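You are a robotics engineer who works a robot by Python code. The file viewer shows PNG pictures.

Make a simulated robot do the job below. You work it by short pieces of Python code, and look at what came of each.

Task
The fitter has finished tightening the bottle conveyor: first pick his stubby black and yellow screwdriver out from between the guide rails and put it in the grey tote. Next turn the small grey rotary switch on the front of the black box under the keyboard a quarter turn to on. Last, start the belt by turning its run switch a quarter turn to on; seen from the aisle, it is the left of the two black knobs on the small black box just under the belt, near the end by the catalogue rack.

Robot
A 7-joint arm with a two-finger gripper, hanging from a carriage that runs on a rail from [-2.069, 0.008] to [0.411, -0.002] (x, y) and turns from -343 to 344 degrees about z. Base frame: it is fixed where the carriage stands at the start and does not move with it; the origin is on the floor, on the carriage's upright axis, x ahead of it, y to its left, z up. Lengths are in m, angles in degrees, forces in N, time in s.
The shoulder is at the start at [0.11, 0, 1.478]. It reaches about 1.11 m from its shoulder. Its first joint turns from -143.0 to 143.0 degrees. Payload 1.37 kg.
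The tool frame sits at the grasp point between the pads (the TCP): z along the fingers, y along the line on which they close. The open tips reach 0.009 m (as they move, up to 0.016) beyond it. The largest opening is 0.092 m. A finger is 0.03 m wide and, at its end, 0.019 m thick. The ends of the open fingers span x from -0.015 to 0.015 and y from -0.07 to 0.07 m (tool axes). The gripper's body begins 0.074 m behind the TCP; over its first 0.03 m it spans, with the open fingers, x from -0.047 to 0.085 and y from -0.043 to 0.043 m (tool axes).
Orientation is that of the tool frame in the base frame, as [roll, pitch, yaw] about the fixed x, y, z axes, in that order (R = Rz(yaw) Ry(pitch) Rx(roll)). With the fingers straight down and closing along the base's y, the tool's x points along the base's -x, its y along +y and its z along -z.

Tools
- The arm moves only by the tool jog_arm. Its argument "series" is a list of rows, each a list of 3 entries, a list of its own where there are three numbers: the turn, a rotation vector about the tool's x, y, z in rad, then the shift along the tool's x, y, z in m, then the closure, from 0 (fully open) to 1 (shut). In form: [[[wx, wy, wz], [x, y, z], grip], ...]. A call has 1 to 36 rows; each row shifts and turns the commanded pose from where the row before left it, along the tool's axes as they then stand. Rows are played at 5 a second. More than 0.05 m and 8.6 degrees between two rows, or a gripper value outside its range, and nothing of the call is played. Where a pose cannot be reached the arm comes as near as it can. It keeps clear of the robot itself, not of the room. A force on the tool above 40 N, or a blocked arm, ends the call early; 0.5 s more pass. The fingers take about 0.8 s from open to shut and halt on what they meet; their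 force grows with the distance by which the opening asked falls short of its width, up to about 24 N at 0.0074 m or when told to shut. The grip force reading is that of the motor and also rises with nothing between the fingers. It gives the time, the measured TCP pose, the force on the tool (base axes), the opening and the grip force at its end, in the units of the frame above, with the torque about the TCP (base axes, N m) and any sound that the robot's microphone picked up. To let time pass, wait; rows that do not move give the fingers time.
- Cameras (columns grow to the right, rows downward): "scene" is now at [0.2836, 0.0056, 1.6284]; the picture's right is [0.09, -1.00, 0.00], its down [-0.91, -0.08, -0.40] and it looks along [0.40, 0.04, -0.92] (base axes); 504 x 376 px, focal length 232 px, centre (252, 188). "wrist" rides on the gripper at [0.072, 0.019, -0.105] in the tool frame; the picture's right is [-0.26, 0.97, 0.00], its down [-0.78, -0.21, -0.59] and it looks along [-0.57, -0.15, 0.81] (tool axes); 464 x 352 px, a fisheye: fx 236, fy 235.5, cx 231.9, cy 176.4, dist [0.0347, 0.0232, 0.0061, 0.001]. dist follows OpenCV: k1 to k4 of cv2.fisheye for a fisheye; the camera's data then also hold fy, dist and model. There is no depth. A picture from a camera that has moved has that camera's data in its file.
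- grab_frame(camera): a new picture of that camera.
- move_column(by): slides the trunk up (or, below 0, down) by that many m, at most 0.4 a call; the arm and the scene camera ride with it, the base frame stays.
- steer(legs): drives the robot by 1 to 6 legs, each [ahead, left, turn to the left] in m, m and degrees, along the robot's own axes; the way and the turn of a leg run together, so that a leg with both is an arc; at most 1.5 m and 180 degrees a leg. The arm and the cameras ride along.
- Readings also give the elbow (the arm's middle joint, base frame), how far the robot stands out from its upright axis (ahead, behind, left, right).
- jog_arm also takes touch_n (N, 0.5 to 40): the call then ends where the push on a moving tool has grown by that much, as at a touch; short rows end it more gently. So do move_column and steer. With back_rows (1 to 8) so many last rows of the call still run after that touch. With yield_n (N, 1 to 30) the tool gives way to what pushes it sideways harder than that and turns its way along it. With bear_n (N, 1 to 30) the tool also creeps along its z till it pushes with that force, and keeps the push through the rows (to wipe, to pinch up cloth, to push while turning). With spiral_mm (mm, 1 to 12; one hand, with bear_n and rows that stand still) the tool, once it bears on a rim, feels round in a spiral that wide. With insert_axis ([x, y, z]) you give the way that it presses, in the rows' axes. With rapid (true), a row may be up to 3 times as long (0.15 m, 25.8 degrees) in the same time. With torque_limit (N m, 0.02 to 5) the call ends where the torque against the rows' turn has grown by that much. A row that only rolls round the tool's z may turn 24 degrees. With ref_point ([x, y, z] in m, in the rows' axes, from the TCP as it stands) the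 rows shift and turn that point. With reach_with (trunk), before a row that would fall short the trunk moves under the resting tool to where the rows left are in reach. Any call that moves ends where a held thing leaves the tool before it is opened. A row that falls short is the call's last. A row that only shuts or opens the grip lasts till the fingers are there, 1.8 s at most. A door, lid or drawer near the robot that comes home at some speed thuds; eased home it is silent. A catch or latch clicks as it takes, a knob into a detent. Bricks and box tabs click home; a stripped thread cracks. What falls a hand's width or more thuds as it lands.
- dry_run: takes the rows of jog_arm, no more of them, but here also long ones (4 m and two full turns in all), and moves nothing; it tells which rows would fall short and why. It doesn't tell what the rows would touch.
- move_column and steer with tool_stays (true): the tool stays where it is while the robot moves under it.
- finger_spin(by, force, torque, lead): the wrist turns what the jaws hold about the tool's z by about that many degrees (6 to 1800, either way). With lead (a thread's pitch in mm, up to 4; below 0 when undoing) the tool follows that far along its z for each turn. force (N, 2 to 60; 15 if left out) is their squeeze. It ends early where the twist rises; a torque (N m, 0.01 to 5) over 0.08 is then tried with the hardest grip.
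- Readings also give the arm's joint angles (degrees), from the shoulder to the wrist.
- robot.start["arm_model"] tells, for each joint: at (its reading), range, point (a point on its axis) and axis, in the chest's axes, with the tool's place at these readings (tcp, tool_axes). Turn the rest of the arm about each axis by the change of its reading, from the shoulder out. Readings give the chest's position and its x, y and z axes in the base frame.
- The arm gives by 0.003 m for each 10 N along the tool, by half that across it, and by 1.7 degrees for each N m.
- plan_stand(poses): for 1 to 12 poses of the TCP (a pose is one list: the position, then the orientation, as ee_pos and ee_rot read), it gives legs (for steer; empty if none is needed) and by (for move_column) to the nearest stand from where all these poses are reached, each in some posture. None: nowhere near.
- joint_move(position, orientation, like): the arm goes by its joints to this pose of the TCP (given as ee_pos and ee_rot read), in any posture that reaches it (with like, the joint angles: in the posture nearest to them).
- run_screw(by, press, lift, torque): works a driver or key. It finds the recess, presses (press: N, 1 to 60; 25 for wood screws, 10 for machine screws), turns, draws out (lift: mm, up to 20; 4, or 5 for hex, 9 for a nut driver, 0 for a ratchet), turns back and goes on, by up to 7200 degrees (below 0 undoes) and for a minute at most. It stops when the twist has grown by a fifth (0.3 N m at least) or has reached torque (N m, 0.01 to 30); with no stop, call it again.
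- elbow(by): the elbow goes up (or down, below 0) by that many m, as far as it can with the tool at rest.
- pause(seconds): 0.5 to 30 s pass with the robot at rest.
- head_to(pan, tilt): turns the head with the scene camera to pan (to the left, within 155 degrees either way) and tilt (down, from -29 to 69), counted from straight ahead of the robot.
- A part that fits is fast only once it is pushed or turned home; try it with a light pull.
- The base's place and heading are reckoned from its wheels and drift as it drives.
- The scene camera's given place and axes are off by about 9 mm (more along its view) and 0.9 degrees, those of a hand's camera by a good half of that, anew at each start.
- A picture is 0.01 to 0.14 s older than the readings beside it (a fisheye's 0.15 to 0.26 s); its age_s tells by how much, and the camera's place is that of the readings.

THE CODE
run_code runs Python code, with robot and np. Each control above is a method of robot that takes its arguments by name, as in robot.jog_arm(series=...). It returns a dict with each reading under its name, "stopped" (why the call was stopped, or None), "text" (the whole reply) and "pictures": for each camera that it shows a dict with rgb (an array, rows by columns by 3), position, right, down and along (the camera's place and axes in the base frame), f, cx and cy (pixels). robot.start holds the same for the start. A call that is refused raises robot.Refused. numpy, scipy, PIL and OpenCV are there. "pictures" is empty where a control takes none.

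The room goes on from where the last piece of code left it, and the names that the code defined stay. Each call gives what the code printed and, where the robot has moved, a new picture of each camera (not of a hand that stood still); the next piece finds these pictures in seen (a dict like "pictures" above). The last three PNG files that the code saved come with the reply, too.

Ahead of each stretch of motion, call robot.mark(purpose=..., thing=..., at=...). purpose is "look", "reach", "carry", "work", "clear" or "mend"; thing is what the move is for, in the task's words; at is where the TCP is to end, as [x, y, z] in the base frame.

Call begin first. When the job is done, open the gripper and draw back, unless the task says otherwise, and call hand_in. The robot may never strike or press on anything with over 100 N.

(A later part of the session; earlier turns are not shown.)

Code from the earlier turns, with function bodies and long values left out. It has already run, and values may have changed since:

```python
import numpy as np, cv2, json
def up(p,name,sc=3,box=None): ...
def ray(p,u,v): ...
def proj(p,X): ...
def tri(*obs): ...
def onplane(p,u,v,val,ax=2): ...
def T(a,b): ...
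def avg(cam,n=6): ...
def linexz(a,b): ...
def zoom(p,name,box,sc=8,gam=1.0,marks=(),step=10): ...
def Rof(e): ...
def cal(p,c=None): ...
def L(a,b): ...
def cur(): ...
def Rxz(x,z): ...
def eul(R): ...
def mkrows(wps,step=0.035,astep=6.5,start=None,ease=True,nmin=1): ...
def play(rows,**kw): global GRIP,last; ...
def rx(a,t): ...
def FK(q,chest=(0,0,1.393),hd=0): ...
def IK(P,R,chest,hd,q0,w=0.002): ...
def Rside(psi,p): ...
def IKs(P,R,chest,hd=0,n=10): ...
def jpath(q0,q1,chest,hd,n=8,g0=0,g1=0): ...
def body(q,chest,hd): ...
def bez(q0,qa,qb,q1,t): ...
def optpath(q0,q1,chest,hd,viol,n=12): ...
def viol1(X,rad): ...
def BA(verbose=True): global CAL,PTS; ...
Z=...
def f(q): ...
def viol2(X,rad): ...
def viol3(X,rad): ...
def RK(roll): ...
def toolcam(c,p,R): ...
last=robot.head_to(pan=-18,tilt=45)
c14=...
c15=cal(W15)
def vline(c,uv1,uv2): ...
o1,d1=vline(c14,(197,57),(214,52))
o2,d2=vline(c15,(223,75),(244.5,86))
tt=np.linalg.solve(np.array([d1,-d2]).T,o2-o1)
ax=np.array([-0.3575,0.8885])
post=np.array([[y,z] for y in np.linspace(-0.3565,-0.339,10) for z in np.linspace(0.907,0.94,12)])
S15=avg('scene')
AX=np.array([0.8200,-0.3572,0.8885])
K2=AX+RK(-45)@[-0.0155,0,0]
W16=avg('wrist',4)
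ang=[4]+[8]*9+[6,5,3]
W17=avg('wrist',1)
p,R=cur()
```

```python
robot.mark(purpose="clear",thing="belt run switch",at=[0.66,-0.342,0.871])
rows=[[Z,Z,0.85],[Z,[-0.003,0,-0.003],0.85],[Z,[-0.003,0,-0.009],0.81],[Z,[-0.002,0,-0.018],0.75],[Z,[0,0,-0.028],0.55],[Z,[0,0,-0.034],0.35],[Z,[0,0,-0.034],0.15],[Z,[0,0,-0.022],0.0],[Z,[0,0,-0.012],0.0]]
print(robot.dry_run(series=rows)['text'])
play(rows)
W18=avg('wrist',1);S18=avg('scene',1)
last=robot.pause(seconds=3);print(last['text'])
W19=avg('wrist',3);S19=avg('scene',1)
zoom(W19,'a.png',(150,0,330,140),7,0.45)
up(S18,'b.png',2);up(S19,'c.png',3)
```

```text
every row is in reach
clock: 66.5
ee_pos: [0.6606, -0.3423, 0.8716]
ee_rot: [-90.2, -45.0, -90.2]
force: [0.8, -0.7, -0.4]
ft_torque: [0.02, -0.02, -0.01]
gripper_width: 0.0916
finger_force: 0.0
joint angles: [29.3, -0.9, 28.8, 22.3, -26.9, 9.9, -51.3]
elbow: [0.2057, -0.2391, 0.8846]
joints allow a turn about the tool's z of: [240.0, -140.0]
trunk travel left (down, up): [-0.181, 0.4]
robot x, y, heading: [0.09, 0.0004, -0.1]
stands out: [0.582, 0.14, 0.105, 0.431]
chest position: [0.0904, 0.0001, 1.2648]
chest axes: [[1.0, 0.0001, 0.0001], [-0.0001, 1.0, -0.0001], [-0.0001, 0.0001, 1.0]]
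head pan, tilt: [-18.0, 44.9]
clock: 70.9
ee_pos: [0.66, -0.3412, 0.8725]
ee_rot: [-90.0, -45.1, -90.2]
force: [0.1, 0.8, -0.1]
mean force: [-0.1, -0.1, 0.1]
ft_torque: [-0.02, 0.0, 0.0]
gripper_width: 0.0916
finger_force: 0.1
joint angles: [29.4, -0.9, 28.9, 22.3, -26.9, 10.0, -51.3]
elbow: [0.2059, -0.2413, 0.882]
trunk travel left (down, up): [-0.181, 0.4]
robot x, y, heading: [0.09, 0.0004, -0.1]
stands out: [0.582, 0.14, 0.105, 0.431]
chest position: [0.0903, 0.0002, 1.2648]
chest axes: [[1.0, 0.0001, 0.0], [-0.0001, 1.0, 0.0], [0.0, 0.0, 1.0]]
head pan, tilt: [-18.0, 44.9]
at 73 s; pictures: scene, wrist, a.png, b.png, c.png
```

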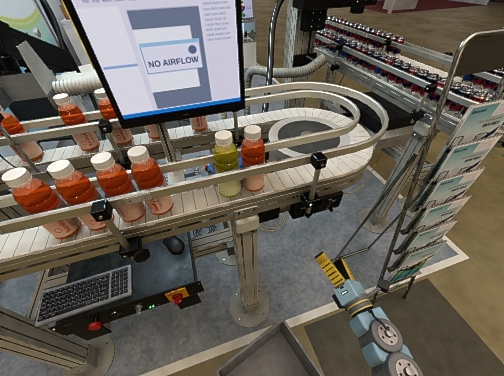

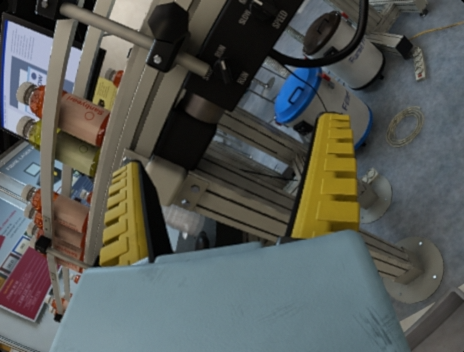

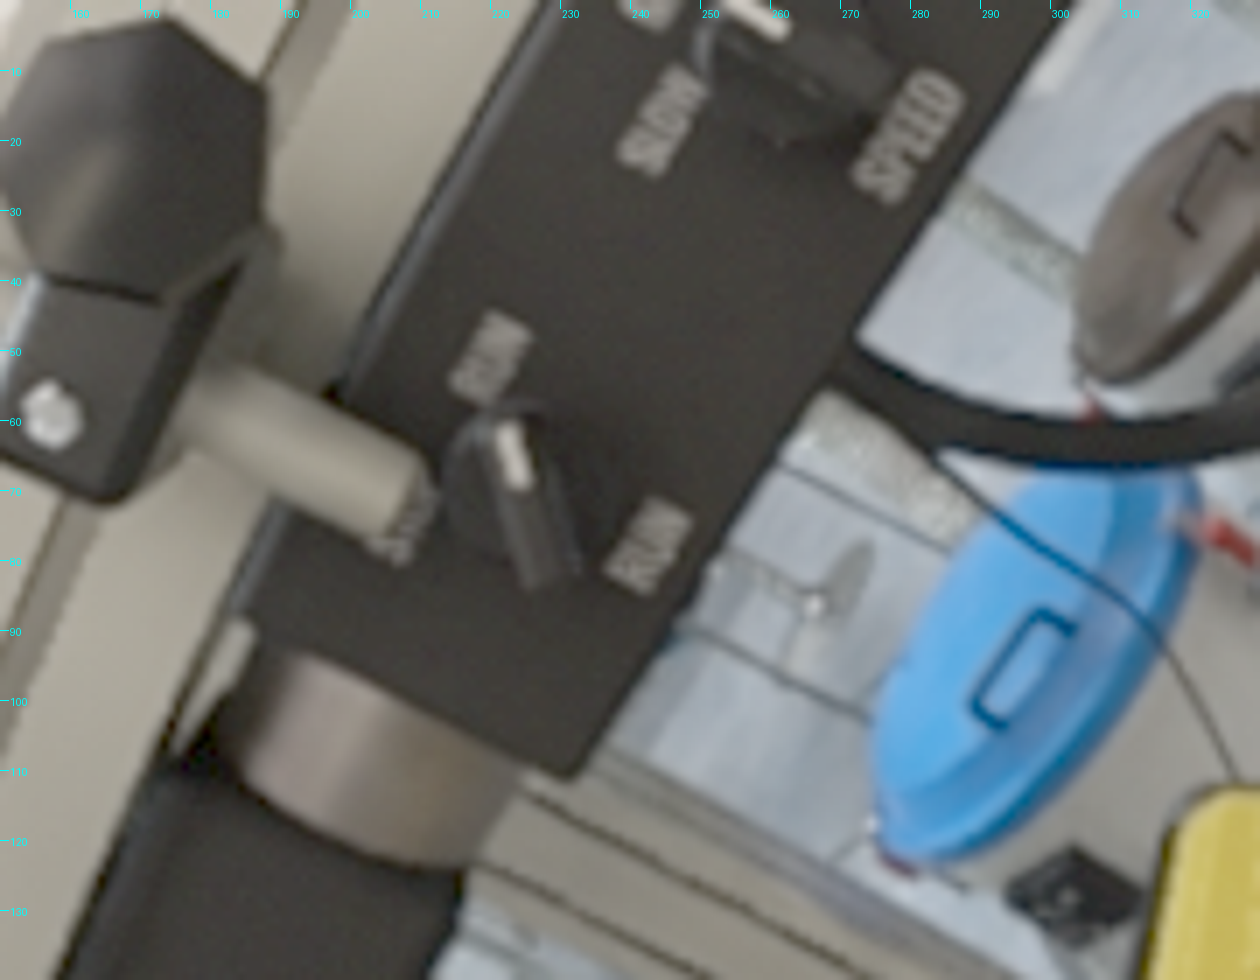

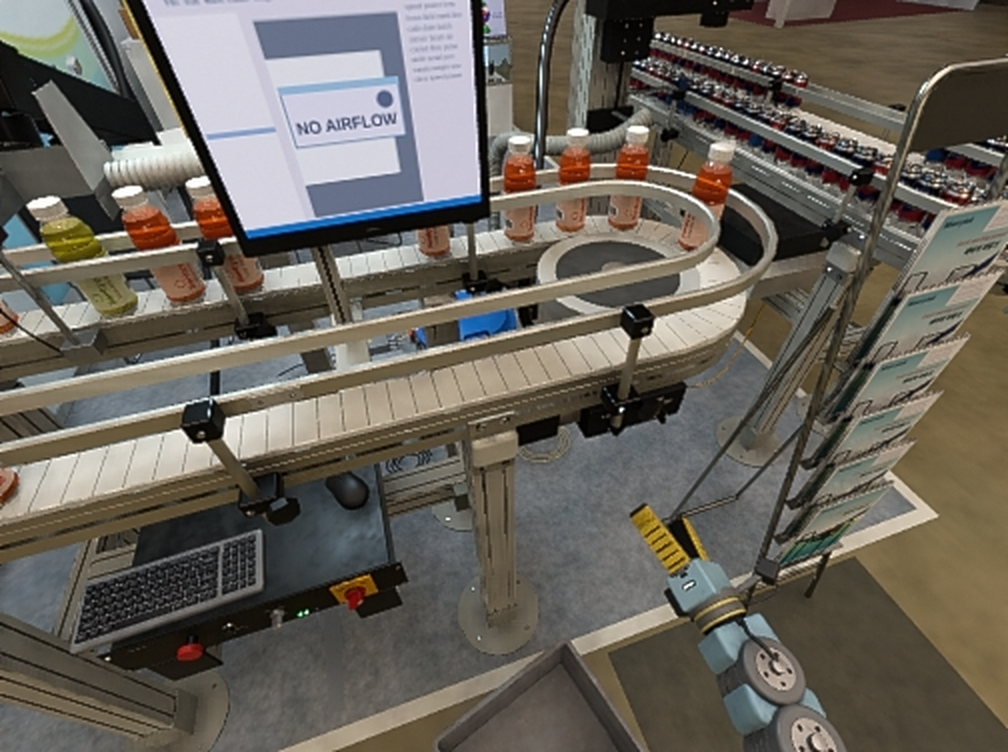

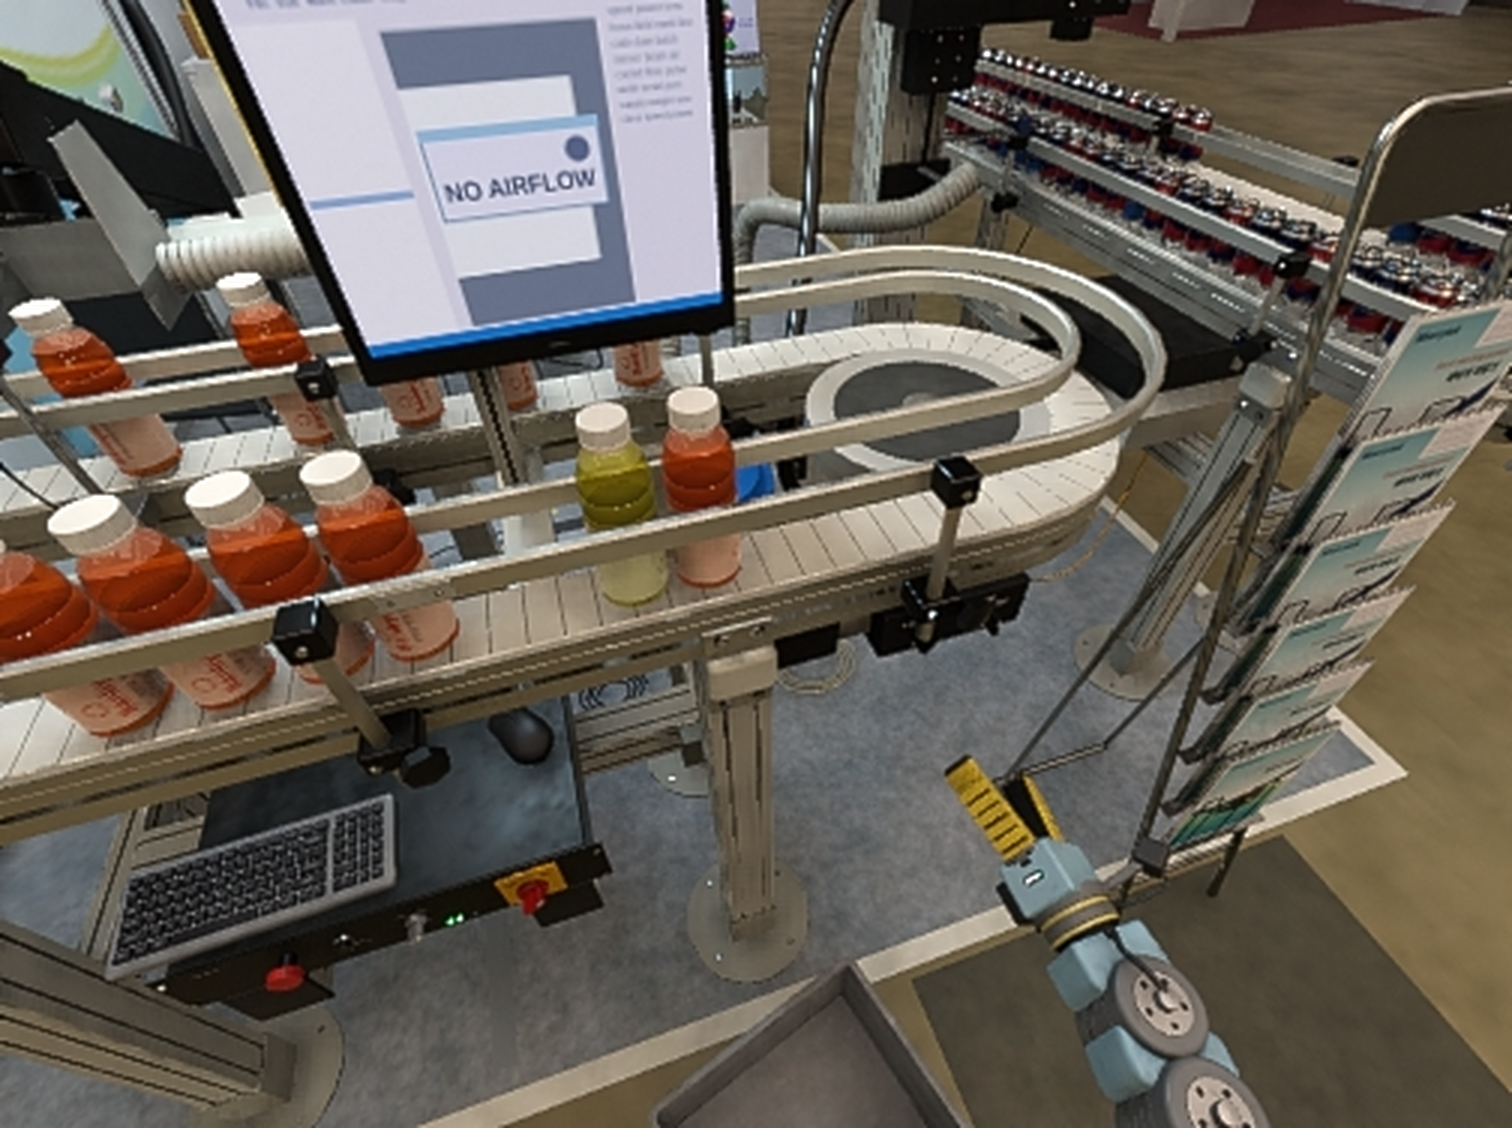

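Request:
hand_in()

```text
Handed in.
```

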